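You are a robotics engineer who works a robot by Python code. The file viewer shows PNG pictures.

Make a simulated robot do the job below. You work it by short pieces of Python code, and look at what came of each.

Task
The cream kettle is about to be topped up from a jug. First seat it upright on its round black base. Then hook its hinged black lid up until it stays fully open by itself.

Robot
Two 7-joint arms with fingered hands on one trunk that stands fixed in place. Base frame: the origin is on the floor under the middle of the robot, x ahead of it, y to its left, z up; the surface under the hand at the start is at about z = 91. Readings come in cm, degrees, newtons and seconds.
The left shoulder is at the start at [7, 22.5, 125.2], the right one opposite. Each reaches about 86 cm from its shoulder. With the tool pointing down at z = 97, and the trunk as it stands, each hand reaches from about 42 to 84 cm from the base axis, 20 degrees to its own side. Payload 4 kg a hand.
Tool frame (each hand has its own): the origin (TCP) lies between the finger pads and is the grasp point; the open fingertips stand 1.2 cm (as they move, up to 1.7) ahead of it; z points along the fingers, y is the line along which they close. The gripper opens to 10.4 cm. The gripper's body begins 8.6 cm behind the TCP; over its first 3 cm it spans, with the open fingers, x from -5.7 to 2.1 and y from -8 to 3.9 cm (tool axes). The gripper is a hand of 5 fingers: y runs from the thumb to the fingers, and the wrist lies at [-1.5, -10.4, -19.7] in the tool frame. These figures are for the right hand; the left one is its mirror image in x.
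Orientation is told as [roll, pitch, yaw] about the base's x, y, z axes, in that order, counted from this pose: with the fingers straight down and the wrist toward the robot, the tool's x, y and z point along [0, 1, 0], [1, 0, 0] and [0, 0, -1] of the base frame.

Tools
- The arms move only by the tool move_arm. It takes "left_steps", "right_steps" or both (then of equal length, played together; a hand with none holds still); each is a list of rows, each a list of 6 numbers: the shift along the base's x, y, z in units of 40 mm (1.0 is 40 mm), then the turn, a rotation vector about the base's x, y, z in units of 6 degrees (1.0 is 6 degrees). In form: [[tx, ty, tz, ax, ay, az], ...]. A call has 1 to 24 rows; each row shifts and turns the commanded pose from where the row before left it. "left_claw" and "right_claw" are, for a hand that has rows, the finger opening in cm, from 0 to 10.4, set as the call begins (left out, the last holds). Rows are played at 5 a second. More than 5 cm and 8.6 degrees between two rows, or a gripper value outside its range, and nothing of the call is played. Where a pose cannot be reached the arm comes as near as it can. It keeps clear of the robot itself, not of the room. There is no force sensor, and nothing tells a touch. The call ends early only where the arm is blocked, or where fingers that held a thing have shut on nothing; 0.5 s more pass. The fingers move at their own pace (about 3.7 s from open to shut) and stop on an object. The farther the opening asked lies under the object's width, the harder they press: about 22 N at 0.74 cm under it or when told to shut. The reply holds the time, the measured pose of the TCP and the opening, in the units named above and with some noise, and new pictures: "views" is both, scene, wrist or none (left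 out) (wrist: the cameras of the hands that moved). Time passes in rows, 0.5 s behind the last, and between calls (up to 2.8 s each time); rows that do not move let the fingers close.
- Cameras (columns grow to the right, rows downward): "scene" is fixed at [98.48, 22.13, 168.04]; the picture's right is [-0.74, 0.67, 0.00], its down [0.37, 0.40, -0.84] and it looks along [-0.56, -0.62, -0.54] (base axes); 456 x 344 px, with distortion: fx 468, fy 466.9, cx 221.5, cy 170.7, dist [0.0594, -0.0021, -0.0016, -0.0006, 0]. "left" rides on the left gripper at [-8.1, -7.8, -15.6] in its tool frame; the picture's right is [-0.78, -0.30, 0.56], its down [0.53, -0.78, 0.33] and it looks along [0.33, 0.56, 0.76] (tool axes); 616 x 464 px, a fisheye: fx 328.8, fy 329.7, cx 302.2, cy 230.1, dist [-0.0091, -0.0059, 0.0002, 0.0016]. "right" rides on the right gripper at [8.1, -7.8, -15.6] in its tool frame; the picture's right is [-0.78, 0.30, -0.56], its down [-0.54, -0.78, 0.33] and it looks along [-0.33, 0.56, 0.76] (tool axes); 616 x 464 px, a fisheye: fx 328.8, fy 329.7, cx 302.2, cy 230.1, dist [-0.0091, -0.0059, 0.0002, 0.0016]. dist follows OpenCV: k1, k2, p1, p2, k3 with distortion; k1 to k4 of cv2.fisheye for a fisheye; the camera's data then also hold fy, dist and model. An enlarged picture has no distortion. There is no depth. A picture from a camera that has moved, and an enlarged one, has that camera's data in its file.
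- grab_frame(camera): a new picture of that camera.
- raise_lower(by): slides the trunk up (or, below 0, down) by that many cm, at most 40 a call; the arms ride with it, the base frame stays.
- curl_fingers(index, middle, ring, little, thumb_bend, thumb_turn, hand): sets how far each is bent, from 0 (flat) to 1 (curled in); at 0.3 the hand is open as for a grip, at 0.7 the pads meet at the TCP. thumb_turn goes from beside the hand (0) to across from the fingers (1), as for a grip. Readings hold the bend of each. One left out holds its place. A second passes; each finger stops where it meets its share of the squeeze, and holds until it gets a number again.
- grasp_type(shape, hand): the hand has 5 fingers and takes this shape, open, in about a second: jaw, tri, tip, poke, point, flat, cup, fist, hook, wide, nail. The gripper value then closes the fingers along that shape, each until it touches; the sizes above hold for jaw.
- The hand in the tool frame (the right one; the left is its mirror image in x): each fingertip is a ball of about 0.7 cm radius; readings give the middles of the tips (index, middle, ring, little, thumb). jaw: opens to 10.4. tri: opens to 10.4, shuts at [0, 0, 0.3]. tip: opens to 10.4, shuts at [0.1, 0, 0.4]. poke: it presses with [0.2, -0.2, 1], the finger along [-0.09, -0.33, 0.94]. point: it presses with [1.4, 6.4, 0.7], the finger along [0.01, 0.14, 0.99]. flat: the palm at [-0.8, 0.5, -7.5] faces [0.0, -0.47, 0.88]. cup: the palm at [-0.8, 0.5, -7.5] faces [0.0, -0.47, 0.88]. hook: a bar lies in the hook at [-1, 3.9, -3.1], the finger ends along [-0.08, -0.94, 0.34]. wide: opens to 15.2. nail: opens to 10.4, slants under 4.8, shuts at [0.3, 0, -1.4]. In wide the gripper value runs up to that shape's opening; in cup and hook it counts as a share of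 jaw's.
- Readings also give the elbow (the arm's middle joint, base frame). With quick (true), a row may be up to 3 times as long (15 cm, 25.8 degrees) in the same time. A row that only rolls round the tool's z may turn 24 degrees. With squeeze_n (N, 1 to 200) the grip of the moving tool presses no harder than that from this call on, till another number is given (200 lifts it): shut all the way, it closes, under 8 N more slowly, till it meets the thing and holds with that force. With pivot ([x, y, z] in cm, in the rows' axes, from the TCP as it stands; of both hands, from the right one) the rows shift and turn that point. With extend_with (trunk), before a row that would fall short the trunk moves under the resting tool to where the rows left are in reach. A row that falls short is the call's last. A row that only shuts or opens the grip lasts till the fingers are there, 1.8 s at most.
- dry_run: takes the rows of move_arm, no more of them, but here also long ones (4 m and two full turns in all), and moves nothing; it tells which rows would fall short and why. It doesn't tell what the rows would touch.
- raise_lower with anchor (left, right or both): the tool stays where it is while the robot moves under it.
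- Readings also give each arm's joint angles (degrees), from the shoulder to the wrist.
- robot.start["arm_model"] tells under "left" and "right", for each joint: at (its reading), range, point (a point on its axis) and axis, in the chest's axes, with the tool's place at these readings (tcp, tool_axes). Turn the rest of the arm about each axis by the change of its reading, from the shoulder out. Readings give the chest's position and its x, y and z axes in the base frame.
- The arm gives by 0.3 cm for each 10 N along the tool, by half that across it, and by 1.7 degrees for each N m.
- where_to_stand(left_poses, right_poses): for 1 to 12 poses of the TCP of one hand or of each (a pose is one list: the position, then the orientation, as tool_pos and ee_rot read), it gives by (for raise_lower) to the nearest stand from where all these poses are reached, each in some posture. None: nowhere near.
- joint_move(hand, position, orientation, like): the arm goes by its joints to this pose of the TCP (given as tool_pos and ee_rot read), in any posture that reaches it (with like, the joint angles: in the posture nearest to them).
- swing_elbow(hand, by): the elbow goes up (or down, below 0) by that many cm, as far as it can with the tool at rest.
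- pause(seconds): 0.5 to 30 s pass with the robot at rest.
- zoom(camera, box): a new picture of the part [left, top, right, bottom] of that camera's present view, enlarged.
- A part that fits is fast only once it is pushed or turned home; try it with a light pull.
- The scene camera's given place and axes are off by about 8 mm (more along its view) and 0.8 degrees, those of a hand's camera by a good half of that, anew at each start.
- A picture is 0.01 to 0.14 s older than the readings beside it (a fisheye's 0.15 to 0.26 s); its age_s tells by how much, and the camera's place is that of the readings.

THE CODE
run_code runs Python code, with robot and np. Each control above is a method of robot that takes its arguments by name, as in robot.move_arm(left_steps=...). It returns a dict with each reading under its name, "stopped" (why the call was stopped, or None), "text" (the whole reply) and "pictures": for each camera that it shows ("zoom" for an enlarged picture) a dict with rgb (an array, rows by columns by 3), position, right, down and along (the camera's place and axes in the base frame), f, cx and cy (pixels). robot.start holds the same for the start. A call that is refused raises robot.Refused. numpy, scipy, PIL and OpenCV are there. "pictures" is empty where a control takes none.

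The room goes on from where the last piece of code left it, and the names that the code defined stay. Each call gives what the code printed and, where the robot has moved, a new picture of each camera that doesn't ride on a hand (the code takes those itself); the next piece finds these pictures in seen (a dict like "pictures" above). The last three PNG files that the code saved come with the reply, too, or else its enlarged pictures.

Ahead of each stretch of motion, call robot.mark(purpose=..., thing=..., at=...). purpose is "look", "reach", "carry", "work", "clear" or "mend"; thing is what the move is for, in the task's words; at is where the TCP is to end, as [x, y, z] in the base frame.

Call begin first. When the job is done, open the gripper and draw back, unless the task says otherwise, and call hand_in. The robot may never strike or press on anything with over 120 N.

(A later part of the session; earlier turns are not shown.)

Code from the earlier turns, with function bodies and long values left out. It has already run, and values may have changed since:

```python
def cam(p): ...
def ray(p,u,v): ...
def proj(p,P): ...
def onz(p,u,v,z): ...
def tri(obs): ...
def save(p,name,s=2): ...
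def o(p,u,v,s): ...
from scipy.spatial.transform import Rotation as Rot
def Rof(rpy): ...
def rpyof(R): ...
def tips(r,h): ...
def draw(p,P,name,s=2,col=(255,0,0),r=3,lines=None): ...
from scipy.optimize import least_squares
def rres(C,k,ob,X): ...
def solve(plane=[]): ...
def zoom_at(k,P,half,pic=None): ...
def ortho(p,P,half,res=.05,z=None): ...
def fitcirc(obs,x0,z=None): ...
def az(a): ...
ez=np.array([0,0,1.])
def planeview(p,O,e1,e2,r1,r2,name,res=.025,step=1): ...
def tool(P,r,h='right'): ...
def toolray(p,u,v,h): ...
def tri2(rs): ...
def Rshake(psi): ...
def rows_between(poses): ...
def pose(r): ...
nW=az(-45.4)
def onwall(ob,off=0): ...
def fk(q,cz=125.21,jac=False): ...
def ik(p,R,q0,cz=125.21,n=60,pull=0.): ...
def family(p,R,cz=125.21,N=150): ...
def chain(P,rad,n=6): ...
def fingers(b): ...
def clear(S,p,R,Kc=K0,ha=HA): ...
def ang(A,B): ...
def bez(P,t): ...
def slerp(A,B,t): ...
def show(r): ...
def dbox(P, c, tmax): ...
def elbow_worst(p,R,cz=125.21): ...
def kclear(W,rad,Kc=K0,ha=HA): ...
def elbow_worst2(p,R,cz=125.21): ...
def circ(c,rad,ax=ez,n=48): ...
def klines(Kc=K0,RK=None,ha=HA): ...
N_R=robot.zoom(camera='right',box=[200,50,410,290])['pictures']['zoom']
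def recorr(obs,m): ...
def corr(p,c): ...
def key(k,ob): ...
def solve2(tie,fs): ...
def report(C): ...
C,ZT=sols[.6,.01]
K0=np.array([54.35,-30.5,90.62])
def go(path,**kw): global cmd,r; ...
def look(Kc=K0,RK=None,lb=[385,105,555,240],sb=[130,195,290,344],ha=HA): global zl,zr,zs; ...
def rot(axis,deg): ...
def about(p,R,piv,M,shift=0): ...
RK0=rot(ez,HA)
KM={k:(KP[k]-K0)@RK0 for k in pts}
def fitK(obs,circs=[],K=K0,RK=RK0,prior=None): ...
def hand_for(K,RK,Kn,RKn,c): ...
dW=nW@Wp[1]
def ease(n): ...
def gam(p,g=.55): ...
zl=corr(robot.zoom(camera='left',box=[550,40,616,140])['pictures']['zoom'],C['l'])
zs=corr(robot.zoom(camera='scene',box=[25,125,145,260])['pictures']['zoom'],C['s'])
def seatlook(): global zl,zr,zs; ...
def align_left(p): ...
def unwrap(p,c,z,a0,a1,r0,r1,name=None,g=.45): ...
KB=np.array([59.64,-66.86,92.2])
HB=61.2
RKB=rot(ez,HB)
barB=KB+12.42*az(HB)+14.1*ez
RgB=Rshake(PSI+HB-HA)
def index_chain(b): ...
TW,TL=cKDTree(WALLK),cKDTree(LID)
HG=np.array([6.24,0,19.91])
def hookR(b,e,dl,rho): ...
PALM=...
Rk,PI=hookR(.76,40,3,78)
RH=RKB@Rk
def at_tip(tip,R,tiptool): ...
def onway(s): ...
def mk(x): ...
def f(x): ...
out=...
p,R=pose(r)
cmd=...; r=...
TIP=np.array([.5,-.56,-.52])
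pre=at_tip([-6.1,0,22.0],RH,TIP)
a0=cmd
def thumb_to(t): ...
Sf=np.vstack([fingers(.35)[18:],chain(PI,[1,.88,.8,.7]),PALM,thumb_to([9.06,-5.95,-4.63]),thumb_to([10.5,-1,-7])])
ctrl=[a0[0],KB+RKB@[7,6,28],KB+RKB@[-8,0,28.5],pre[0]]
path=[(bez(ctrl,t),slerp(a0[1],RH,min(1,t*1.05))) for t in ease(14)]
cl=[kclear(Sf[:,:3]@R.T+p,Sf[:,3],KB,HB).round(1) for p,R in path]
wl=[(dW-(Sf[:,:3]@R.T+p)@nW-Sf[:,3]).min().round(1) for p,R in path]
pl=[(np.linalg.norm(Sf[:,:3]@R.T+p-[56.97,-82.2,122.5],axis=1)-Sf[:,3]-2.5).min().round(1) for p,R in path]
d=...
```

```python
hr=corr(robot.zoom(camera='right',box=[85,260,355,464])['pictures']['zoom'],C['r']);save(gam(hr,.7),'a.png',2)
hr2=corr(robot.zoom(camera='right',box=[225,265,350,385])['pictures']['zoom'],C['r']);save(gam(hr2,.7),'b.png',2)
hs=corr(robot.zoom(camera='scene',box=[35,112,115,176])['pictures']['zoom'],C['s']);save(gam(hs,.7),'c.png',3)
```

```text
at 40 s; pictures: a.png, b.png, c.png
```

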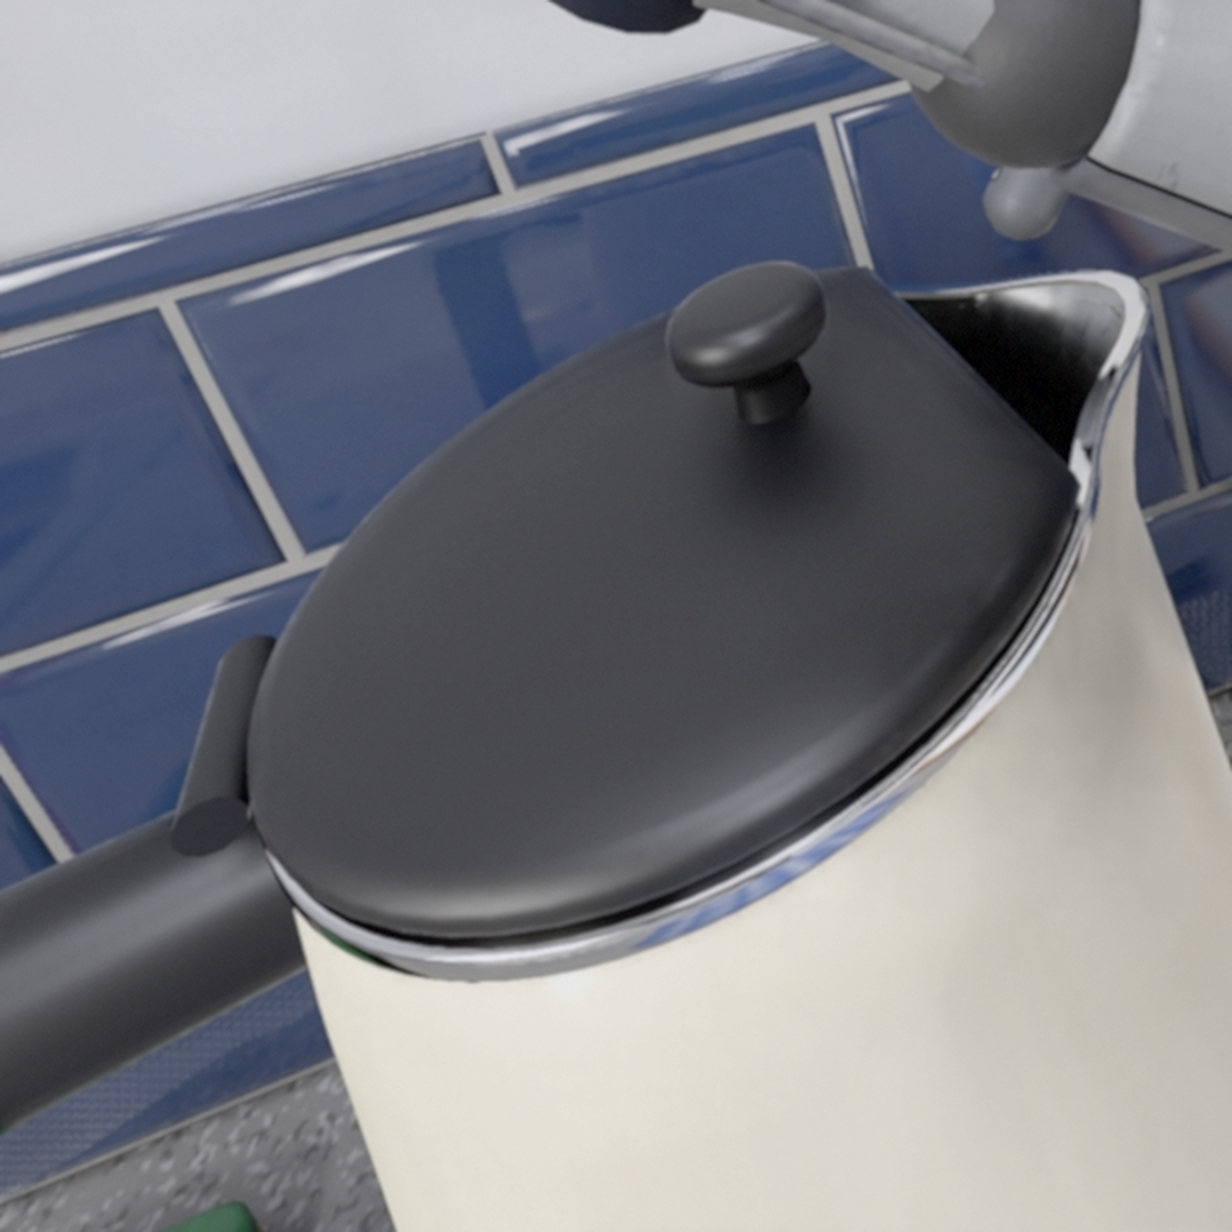

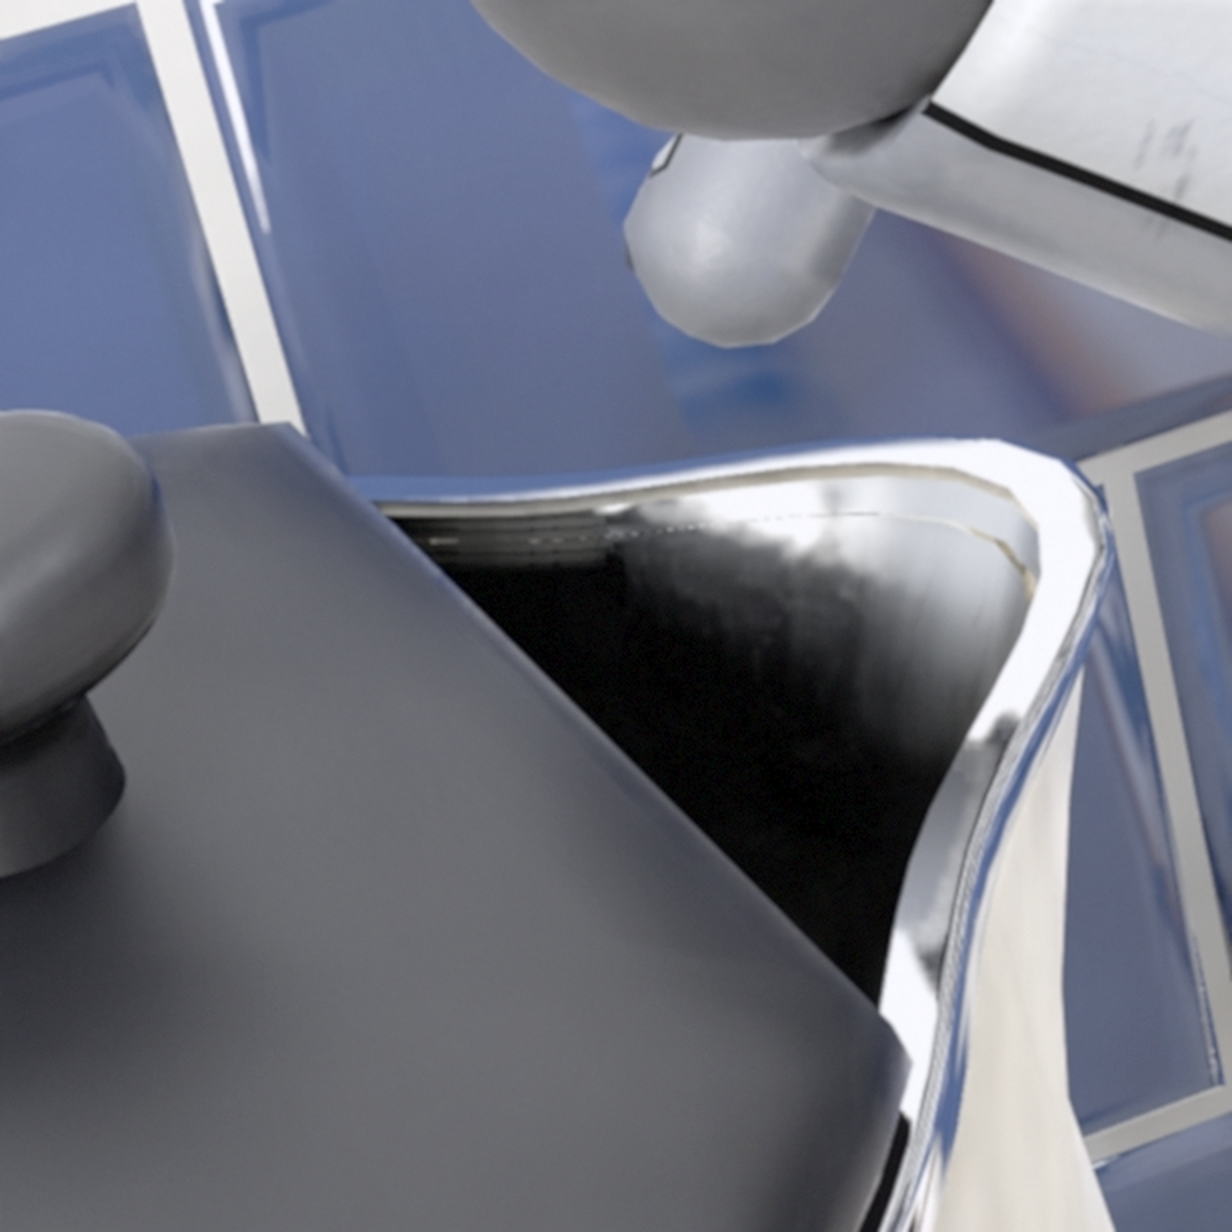

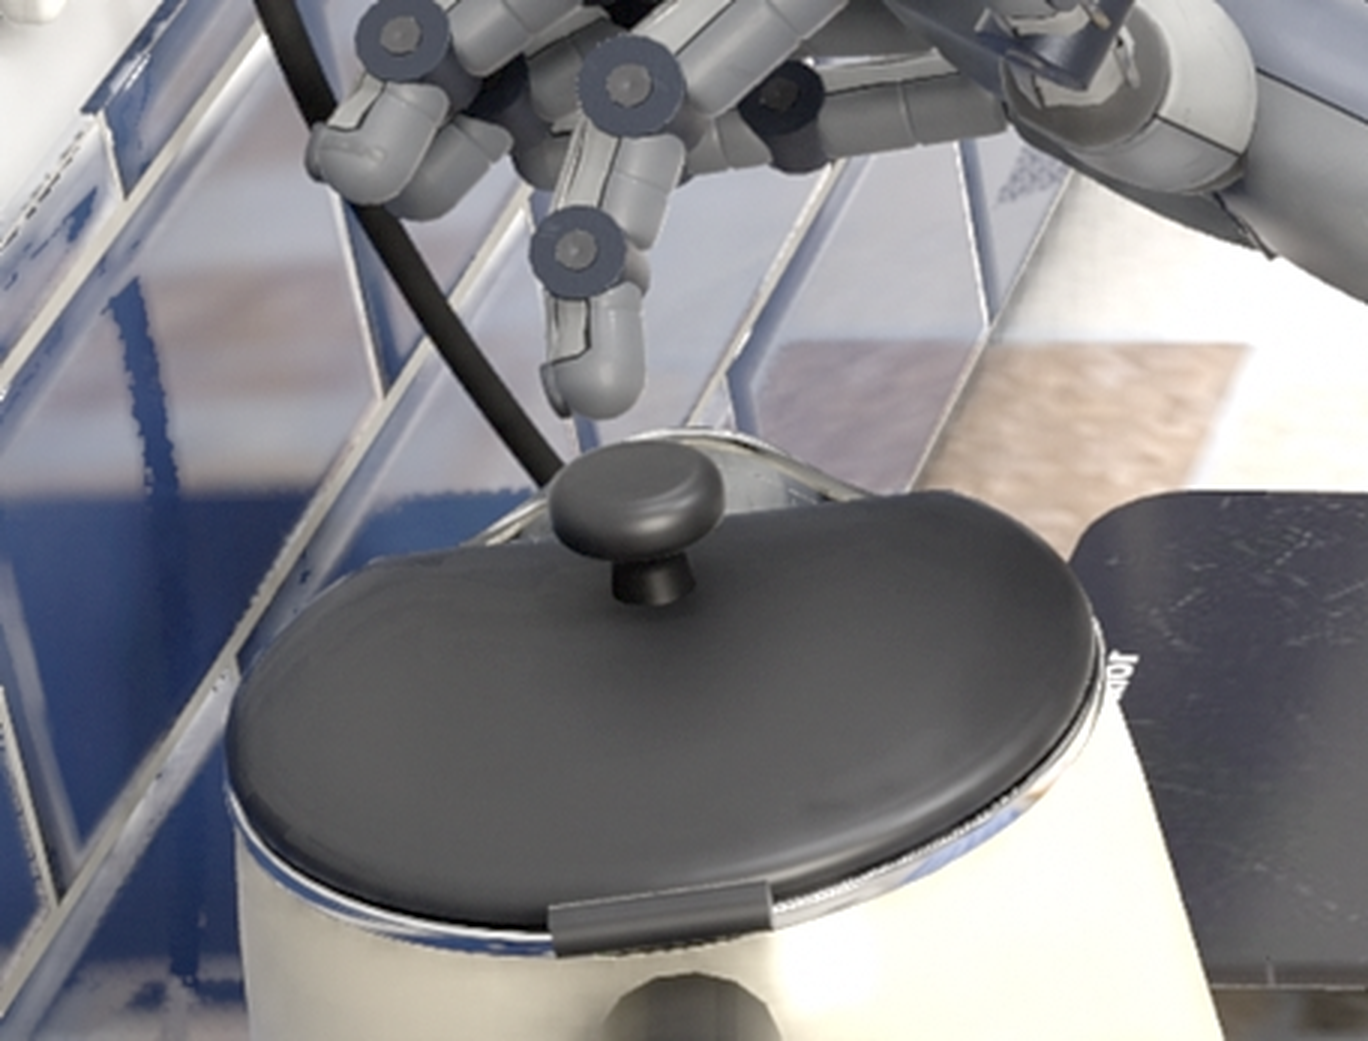

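```python
def fitrel(obs,sr=.4,st_=3.):
    def f(x):
        R=Rot.from_rotvec(x[3:],degrees=True).as_matrix()@RKB;t=KB+x[:3];res=list(x[3:]/sr)+list(x[:3]/st_)
        for X,ob,sg in obs:
            oo,d=ray(*ob);res+=list(np.cross(t+R@X-oo,d)/sg)
        return res
    s=least_squares(f,np.zeros(6));print('fit',s.x,np.abs(s.fun[6:]).max().round(2));return KB+s.x[:3],Rot.from_rotvec(s.x[3:],degrees=True).as_matrix()@RKB
def kray(ob,KR): oo,d=ray(*ob);return ((oo-KR[0])@KR[1],d@KR[1])
Kr=fitrel([(KM['h1'],o(hr,209,827,2),.05),(KM['h2'],o(hr,247,662,2),.08),(KM['A'],o(hr2,912,1062,2),.08),(KM['B'],o(hr2,290,424,2),.1),(KM['knob'],o(hr,738,299,2),.1),(KM['sp'],o(hr2,1065,462,2),.15)])
Ks=fitrel([(KM['h1'],o(hs,771,906,3),.05),(KM['h2'],o(hs,553,931,3),.05),(KM['A'],o(hs,948,490,3),.1),(KM['B'],o(hs,373,561,3),.1),(KM['knob'],o(hs,635,478,3),.1),(KM['sp'],o(hs,682,425,3),.1)],st_=.3)
def tipK(a,b):
    X,e=tri2([a,b]);print('tip in kettle frame',X,e);return X
T0=tipK(kray(o(hr2,741,231,2),Kr),kray(o(hs,596,369,3),Ks))
print('by reading in hand-cam fit',(tips(r,'right')[0]-Kr[0])@Kr[1],' commanded',(cmd[0]+cmd[1]@TIP-KB)@RKB)
print('DIP,PIP rel',[ (np.array(a)-TIP)@RH.T@RKB for a in([.68,.8,-1.35],[.85,2.4,-3.35])])
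```

```text
fit [-0.41  0.53 -0.21 -0.02 -0.03 -0.16] 1.18
fit [-0.14  0.01  0.11 -0.1  -0.01 -0.21] 1.5
tip in kettle frame [-6.46 -0.81 21.67] 0.08874685367552873
by reading in hand-cam fit [-6.44 -0.79 22.04]  commanded [-6.1 -0.  22. ]
DIP,PIP rel [array([-1.08,  0.09,  1.18]), array([-2.63,  1.1 ,  2.96])]
at 40 s; pictures: none, as the robot has not moved
```

```python
OFF=T0-(cmd[0]+cmd[1]@TIP-KB)@RKB
def tp(t,R=None): return at_tip(np.array(t)-OFF,RH if R is None else R,TIP)
path=[tp(t) for t in([-6.2,-.5,21.45],[-5.85,-.15,21.0],[-5.6,0,20.4],[-5.5,0,19.8],[-5.35,0,19.3],[-5.25,0,19.05])]
robot.mark(purpose='reach',thing="the kettle's hinged black lid",at=[float(v) for v in path[-1][0]])
go(path)
def lidlook():
    global hr,hr2,hs
    hr=corr(robot.zoom(camera='right',box=[85,220,365,450])['pictures']['zoom'],C['r']);save(gam(hr,.7),'a.png',2)
    hr2=corr(robot.zoom(camera='right',box=[235,240,360,360])['pictures']['zoom'],C['r']);save(gam(hr2,.7),'b.png',2)
    hs=corr(robot.zoom(camera='scene',box=[35,112,115,176])['pictures']['zoom'],C['s']);save(gam(hs,.7),'c.png',3)
lidlook()
```

```text
t 41.7 stopped None
  tool_pos [57.07, -71.33, 111.9]
  ee_rot [61.8, -31.4, -87.6]
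  gripper_width 12.14
  shape fingers
  bend [0.76, 0.35, 0.35, 0.35, 0.02, 0.06]
  fingertips [[0.39, -0.59, -0.66], [-1.13, 5.15, 0.37], [-2.7, 5.3, 0.0], [-4.41, 5.2, -1.65], [10.69, -4.31, -8.81]]
  joint angles [0.3, 53.8, 7.1, 75.6, -40.7, -27.2, 143.5]
  elbow [9.15, -49.27, 115.5]
  chest [0.03, 0.22, 135.03] left [36.76, -6.19, 150.76]
  err [0.24 0.25 0.62] 0.58
at 42 s; pictures: scene, a.png, b.png, c.png
```

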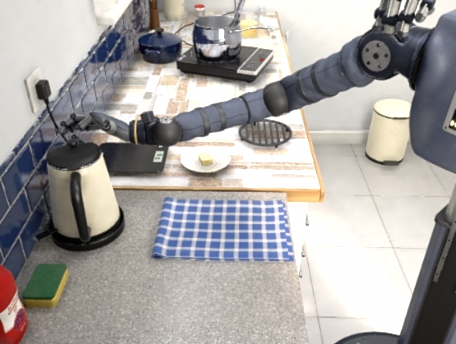

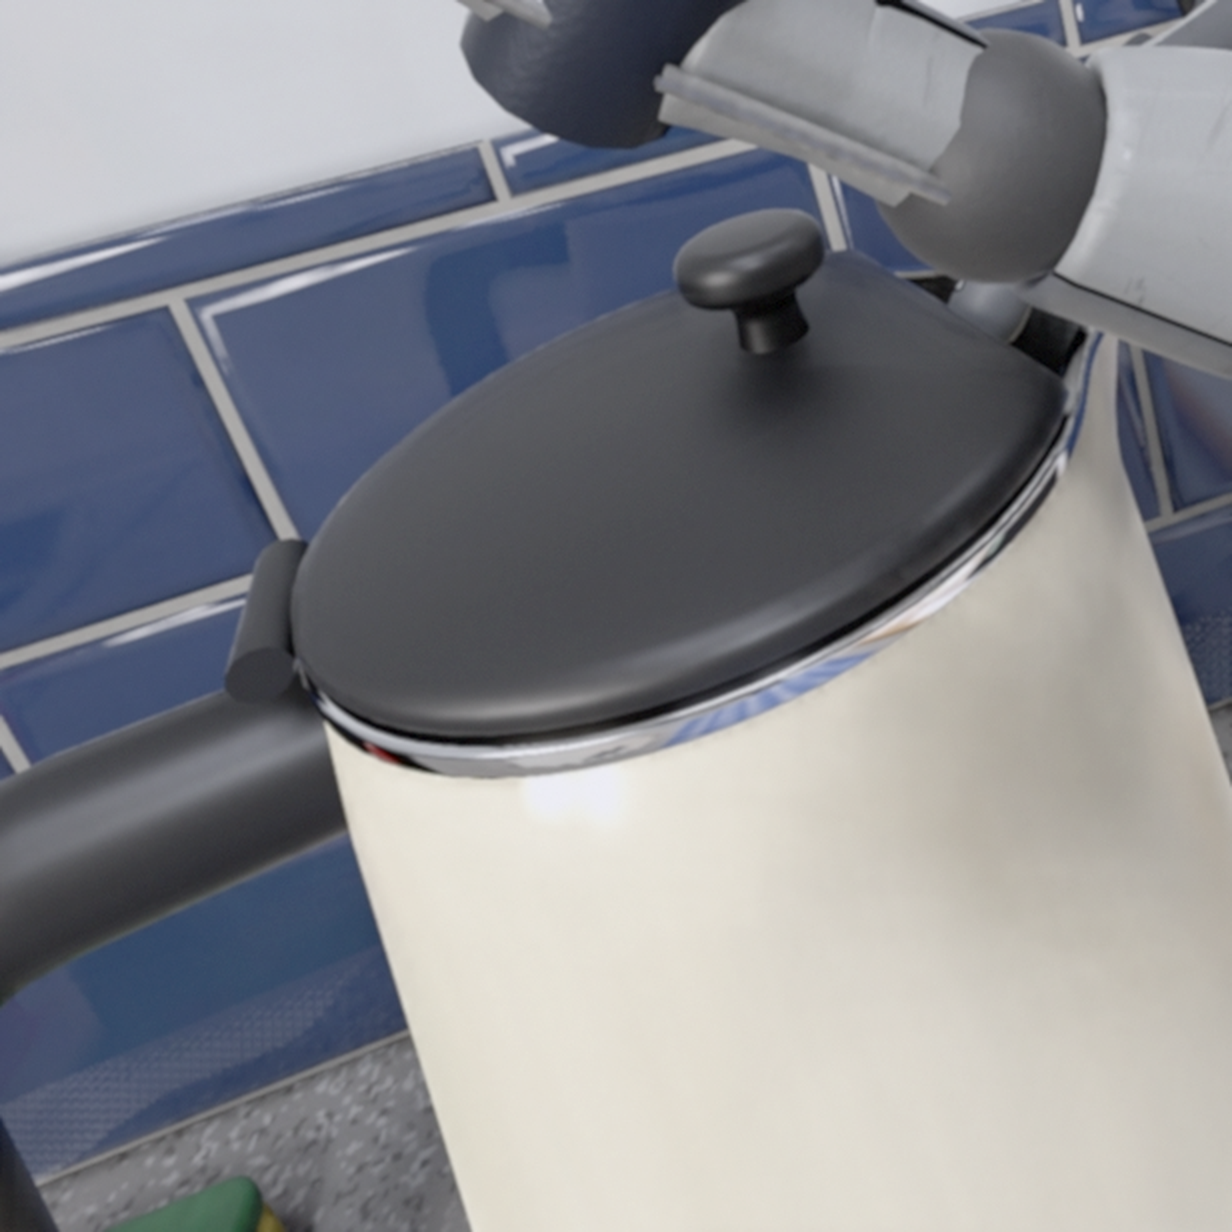

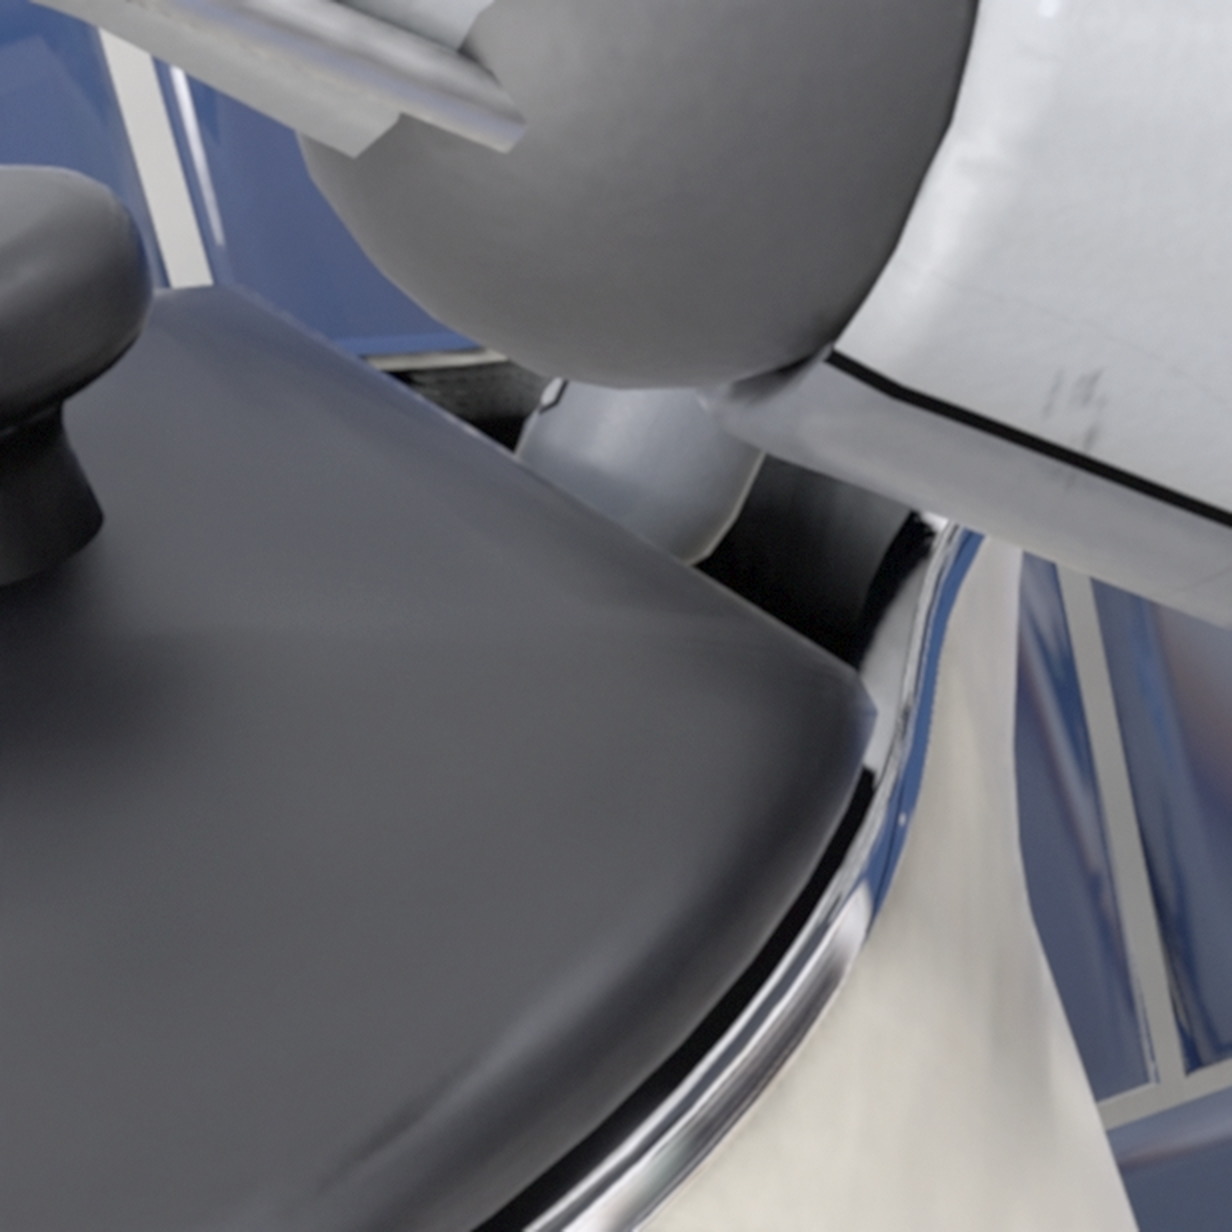

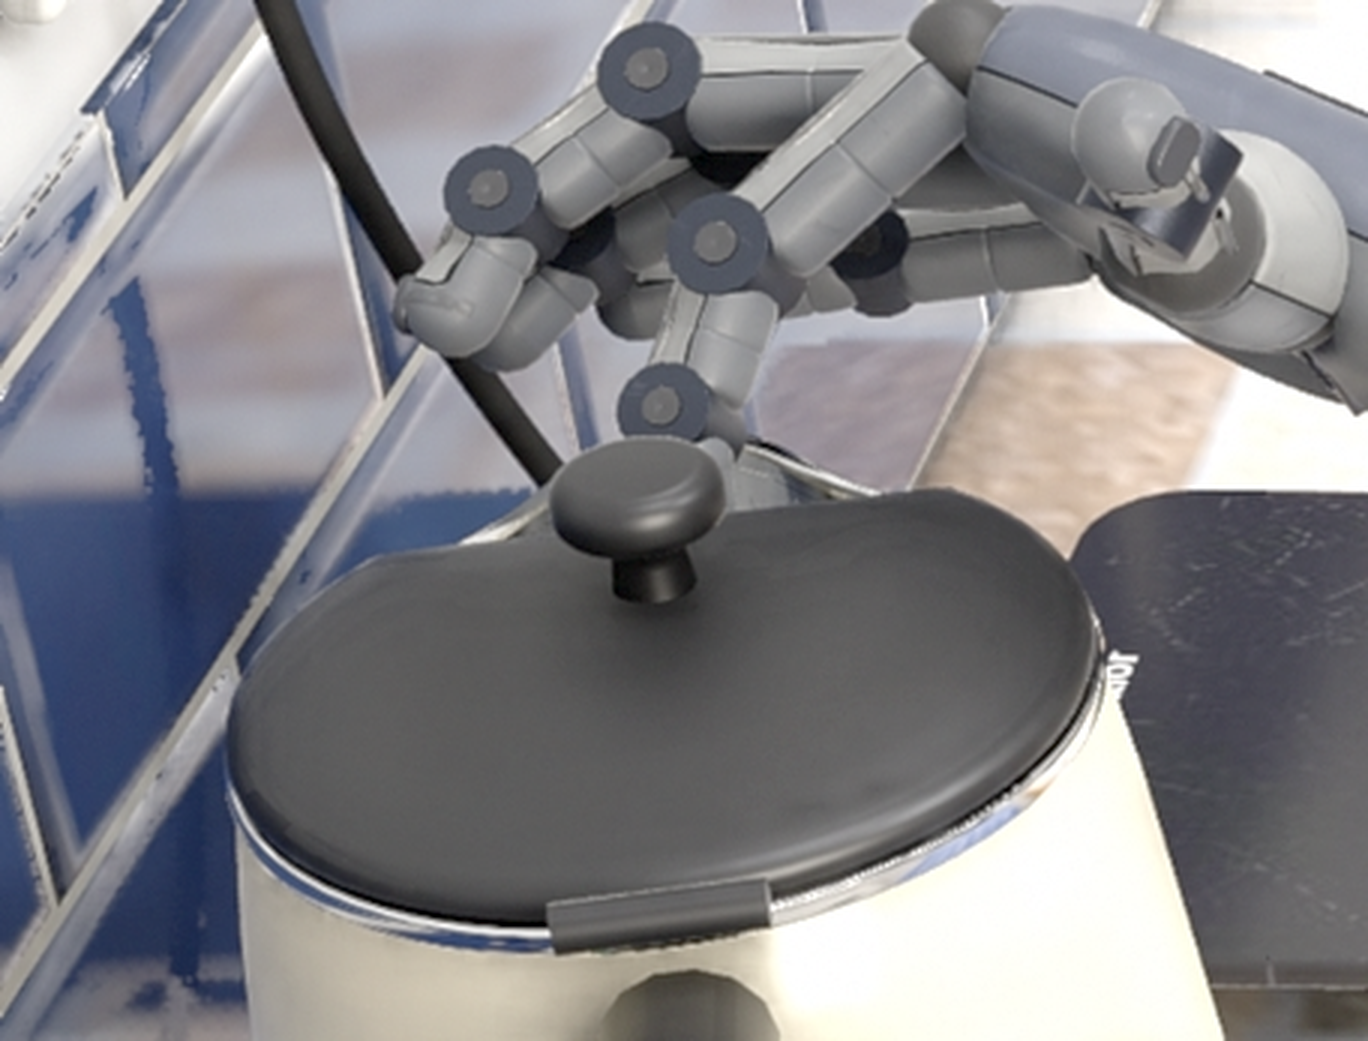

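```python
Kr2=fitrel([(KM['h1'],o(hr,260,675,2),.05),(KM['h2'],o(hr,283,563,2),.08),(KM['A'],o(hr2,877,712,2),.08),(KM['B'],o(hr2,226,285,2),.1),(KM['knob'],o(hr,745,232,2),.1)])
Ks2=fitrel([(KM['h1'],o(hs,769,903,3),.05),(KM['h2'],o(hs,551,928,3),.05),(KM['A'],o(hs,949,488,3),.1),(KM['B'],o(hs,374,559,3),.1),(KM['knob'],o(hs,636,475,3),.1)],st_=.3)
T1=tipK(kray(o(hr2,630,471,2),Kr2),kray(o(hs,596+86,369+157,3),Ks2))
print('by reading',(tips(r,'right')[0]-Kr2[0])@Kr2[1])
def knobview(p,KR,name):
    c=KR[0]+KR[1]@[-1.26,0,0];v=c-p['position'];v[2]=0;v/=np.linalg.norm(v);planeview(gam(p,.6),c,np.cross(v,ez),ez,(-4,5),(19,24),name,res=.008)
knobview(hr,Kr2,'a.png');knobview(corr(N_R,C['r1']),(K0,RK0),'b.png')
```

```text
fit [-0.2   0.51  0.03 -0.02 -0.16  0.01] 1.13
fit [-0.1  -0.03  0.1   0.02 -0.11 -0.05] 0.36
tip in kettle frame [-4.99  0.15 19.65] 0.03937900772640612
by reading [-4.97  0.4  19.93]
at 42 s; pictures: a.png, b.png
```

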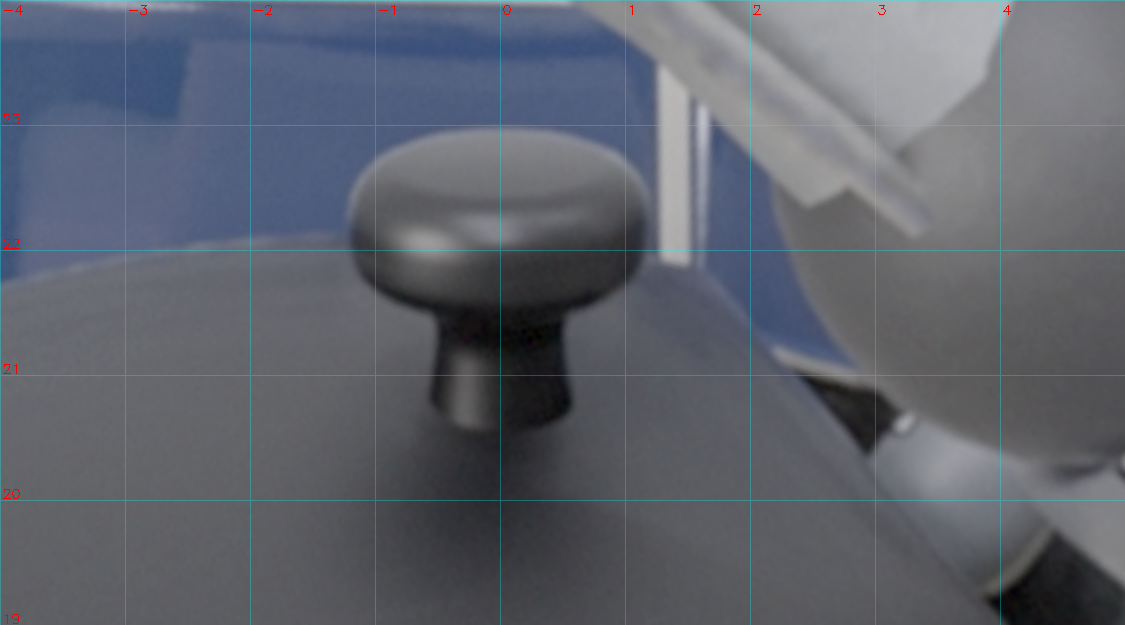

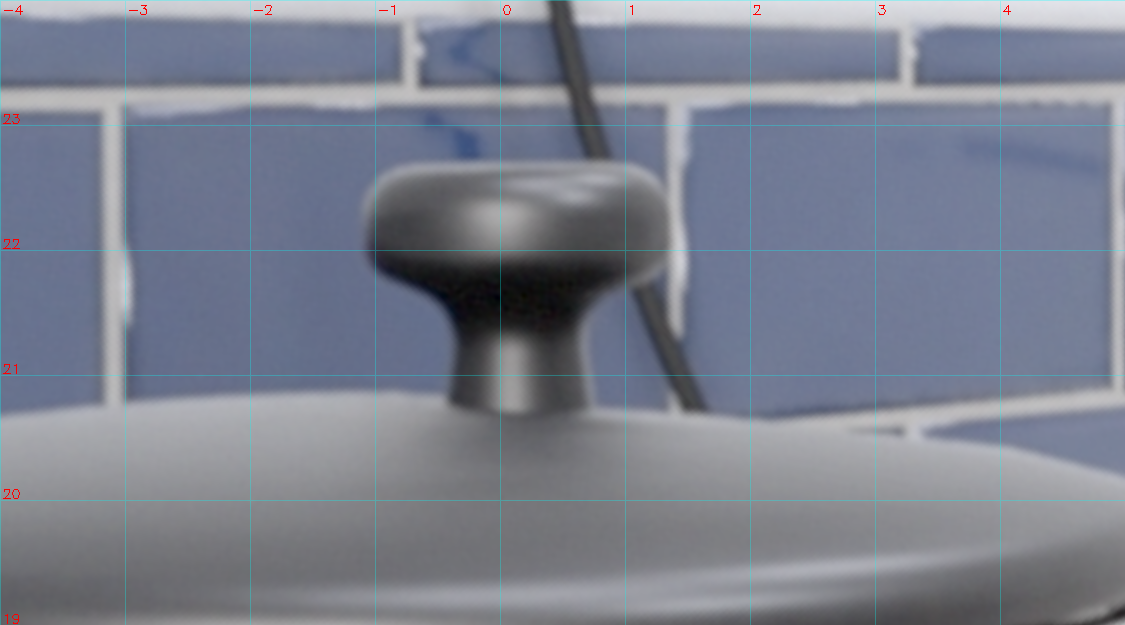

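```python
def Ry(a): return rot([0,1,0],a)   # opens the lid in the kettle frame
TK=np.array([-2.72,0,21.28])
Sf=np.vstack([fingers(.35)[18:],PALM,thumb_to([10.69,-4.31,-8.81])]);SI=chain([PI[0],[.85,2.4,-3.35],[.68,.8,-1.35]],[1,.88,.8])
def arc(phi,dr=0,k=.68):
    v=TK-HG;v=v*(1+dr/np.linalg.norm(v));return HG+Ry(phi)@v,RKB@Ry(k*phi)@Rk
q=np.array(r['right_joint angles'])
for phi in range(0,131,10):
    t,R=arc(phi);p,_=at_tip(t,R,TIP);W=Sf[:,:3]@R.T+p;Wk=(W-KB)@RKB;Wl=(Wk-HG)@Ry(phi)+HG;Il=(((SI[:,:3]@R.T+p)-KB)@RKB-HG)@Ry(phi)+HG
    q,e=ik(p,R,q,135.05)
    print(phi,t.round(1),'kettle %.1f lid %.1f idx-lid %.2f wall %.1f plug %.1f'%(kclear(W,Sf[:,3],KB,HB),(TL.query(Wl)[0]-Sf[:,3]).min(),(TL.query(Il)[0]-SI[:,3]).min(),(dW-W@nW-Sf[:,3]).min(),(np.linalg.norm(W-[56.97,-82.2,122.5],axis=1)-Sf[:,3]-2.5).min()),'thumb',Wk[-1].round(0),'cam',Wk[54+11].round(0),q.round(0),round(e,2))
print(robot.dry_run(right_steps=rows_between([cmd]+[tp(*arc(a)) for a in range(0,131,10)]))['text'])
```

```text
0 [-2.7  0.  21.3] kettle 2.3 lid 3.5 idx-lid 0.59 wall 5.3 plug 5.8 thumb [ 5.  7. 30.] cam [ 4. 15. 29.] [  3.  56.   3.  78. -35. -31. 139.] 0.0
10 [-2.3  0.  22.8] kettle 3.8 lid 3.5 idx-lid 0.64 wall 5.5 plug 5.1 thumb [ 6.  7. 31.] cam [ 5. 15. 30.] [  3.  58.   1.  80. -35. -34. 135.] 0.0
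20 [-1.7  0.  24.3] kettle 5.2 lid 3.4 idx-lid 0.70 wall 5.7 plug 4.7 thumb [ 7.  7. 31.] cam [ 6. 15. 31.] [  4.  61.  -1.  82. -35. -36. 131.] 0.0
30 [-0.8  0.  25.6] kettle 6.5 lid 3.3 idx-lid 0.75 wall 6.1 plug 5.2 thumb [ 9.  7. 32.] cam [ 8. 15. 31.] [  5.  63.  -4.  84. -35. -39. 126.] 0.0
40 [ 0.3  0.  26.7] kettle 7.4 lid 3.2 idx-lid 0.80 wall 6.5 plug 6.1 thumb [11.  7. 32.] cam [10. 15. 31.] [  7.  65.  -7.  85. -35. -41. 120.] 0.0
50 [ 1.5  0.  27.7] kettle 8.2 lid 3.1 idx-lid 0.85 wall 7.0 plug 7.7 thumb [13.  7. 31.] cam [11. 15. 31.] [ 10.  66. -11.  87. -36. -43. 115.] 0.0
60 [ 2.9  0.  28.4] kettle 8.9 lid 3.0 idx-lid 0.79 wall 7.5 plug 9.8 thumb [14.  7. 31.] cam [13. 15. 30.] [ 13.  66. -14.  88. -36. -45. 108.] 0.0
70 [ 4.5  0.  28.8] kettle 9.5 lid 3.0 idx-lid 0.72 wall 8.1 plug 12.0 thumb [16.  7. 30.] cam [15. 15. 30.] [ 16.  66. -17.  89. -37. -46. 102.] 0.0
80 [ 6.  0. 29.] kettle 10.0 lid 2.9 idx-lid 0.64 wall 8.7 plug 14.3 thumb [18.  7. 28.] cam [16. 15. 28.] [ 19.  65. -21.  89. -39. -47.  96.] 0.0
90 [ 7.6  0.  28.9] kettle 10.5 lid 2.8 idx-lid 0.56 wall 9.3 plug 16.5 thumb [19.  7. 27.] cam [18. 15. 27.] [ 22.  64. -24.  89. -41. -48.  90.] 0.0
100 [ 9.1  0.  28.5] kettle 10.9 lid 2.8 idx-lid 0.48 wall 9.9 plug 18.7 thumb [20.  7. 25.] cam [19. 15. 26.] [ 24.  62. -27.  89. -43. -48.  84.] 0.0
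110 [10.6  0.  27.9] kettle 10.9 lid 2.7 idx-lid 0.40 wall 10.5 plug 20.9 thumb [21.  7. 23.] cam [20. 15. 24.] [ 26.  61. -30.  89. -45. -48.  78.] 0.0
120 [11.9  0.  27. ] kettle 10.5 lid 2.6 idx-lid 0.32 wall 11.1 plug 22.9 thumb [22.  7. 21.] cam [21. 15. 22.] [ 28.  59. -33.  88. -47. -48.  73.] 0.0
130 [13.   0.  25.9] kettle 10.1 lid 2.5 idx-lid 0.23 wall 11.6 plug 24.7 thumb [22.  7. 19.] cam [21. 15. 20.] [ 29.  58. -35.  86. -50. -48.  69.] 0.0
every row is in reach
right fingertips at the last pose, as now bent (base frame): [[65.3, -54.7, 118.4], [68.8, -55.1, 123.4], [67.8, -55.7, 124.6], [65.9, -55.4, 126.0], [63.7, -43.1, 111.4]]
at 42 s; pictures: scene
```

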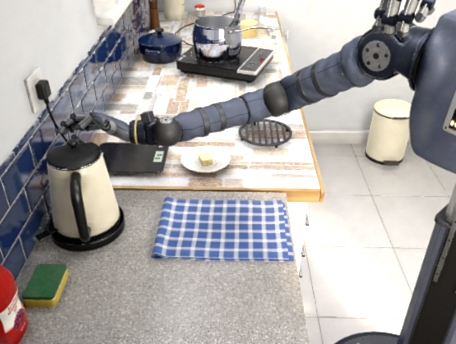

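```python
path=[tp(t) for t in([-5.35,0,19.8],[-5.4,0,20.7],[-5.0,0,21.45],[-4.2,0,21.5],[-3.5,0,21.35],[-3.05,0,21.28],[-2.85,0,21.28])]
robot.mark(purpose='mend',thing="the knob of the kettle's hinged black lid",at=[float(v) for v in path[-1][0]])
go(path);lidlook()
```

```text
t 43.5 stopped None
  tool_pos [58.1, -69.47, 113.36]
  ee_rot [61.4, -31.2, -87.4]
  gripper_width 12.09
  shape fingers
  bend [0.76, 0.35, 0.35, 0.35, 0.02, 0.06]
  fingertips [[0.61, -0.65, -0.56], [-1.13, 5.15, 0.37], [-2.7, 5.3, 0.0], [-4.41, 5.2, -1.65], [10.69, -4.31, -8.81]]
  joint angles [1.1, 55.2, 4.9, 80.0, -34.6, -31.9, 138.4]
  elbow [9.2, -49.76, 116.3]
  chest [0.09, -0.07, 135.11] left [36.79, -6.34, 150.83]
  err [ 0.12  0.01 -0.15] 0.21
at 43 s; pictures: scene, a.png, b.png, c.png
```

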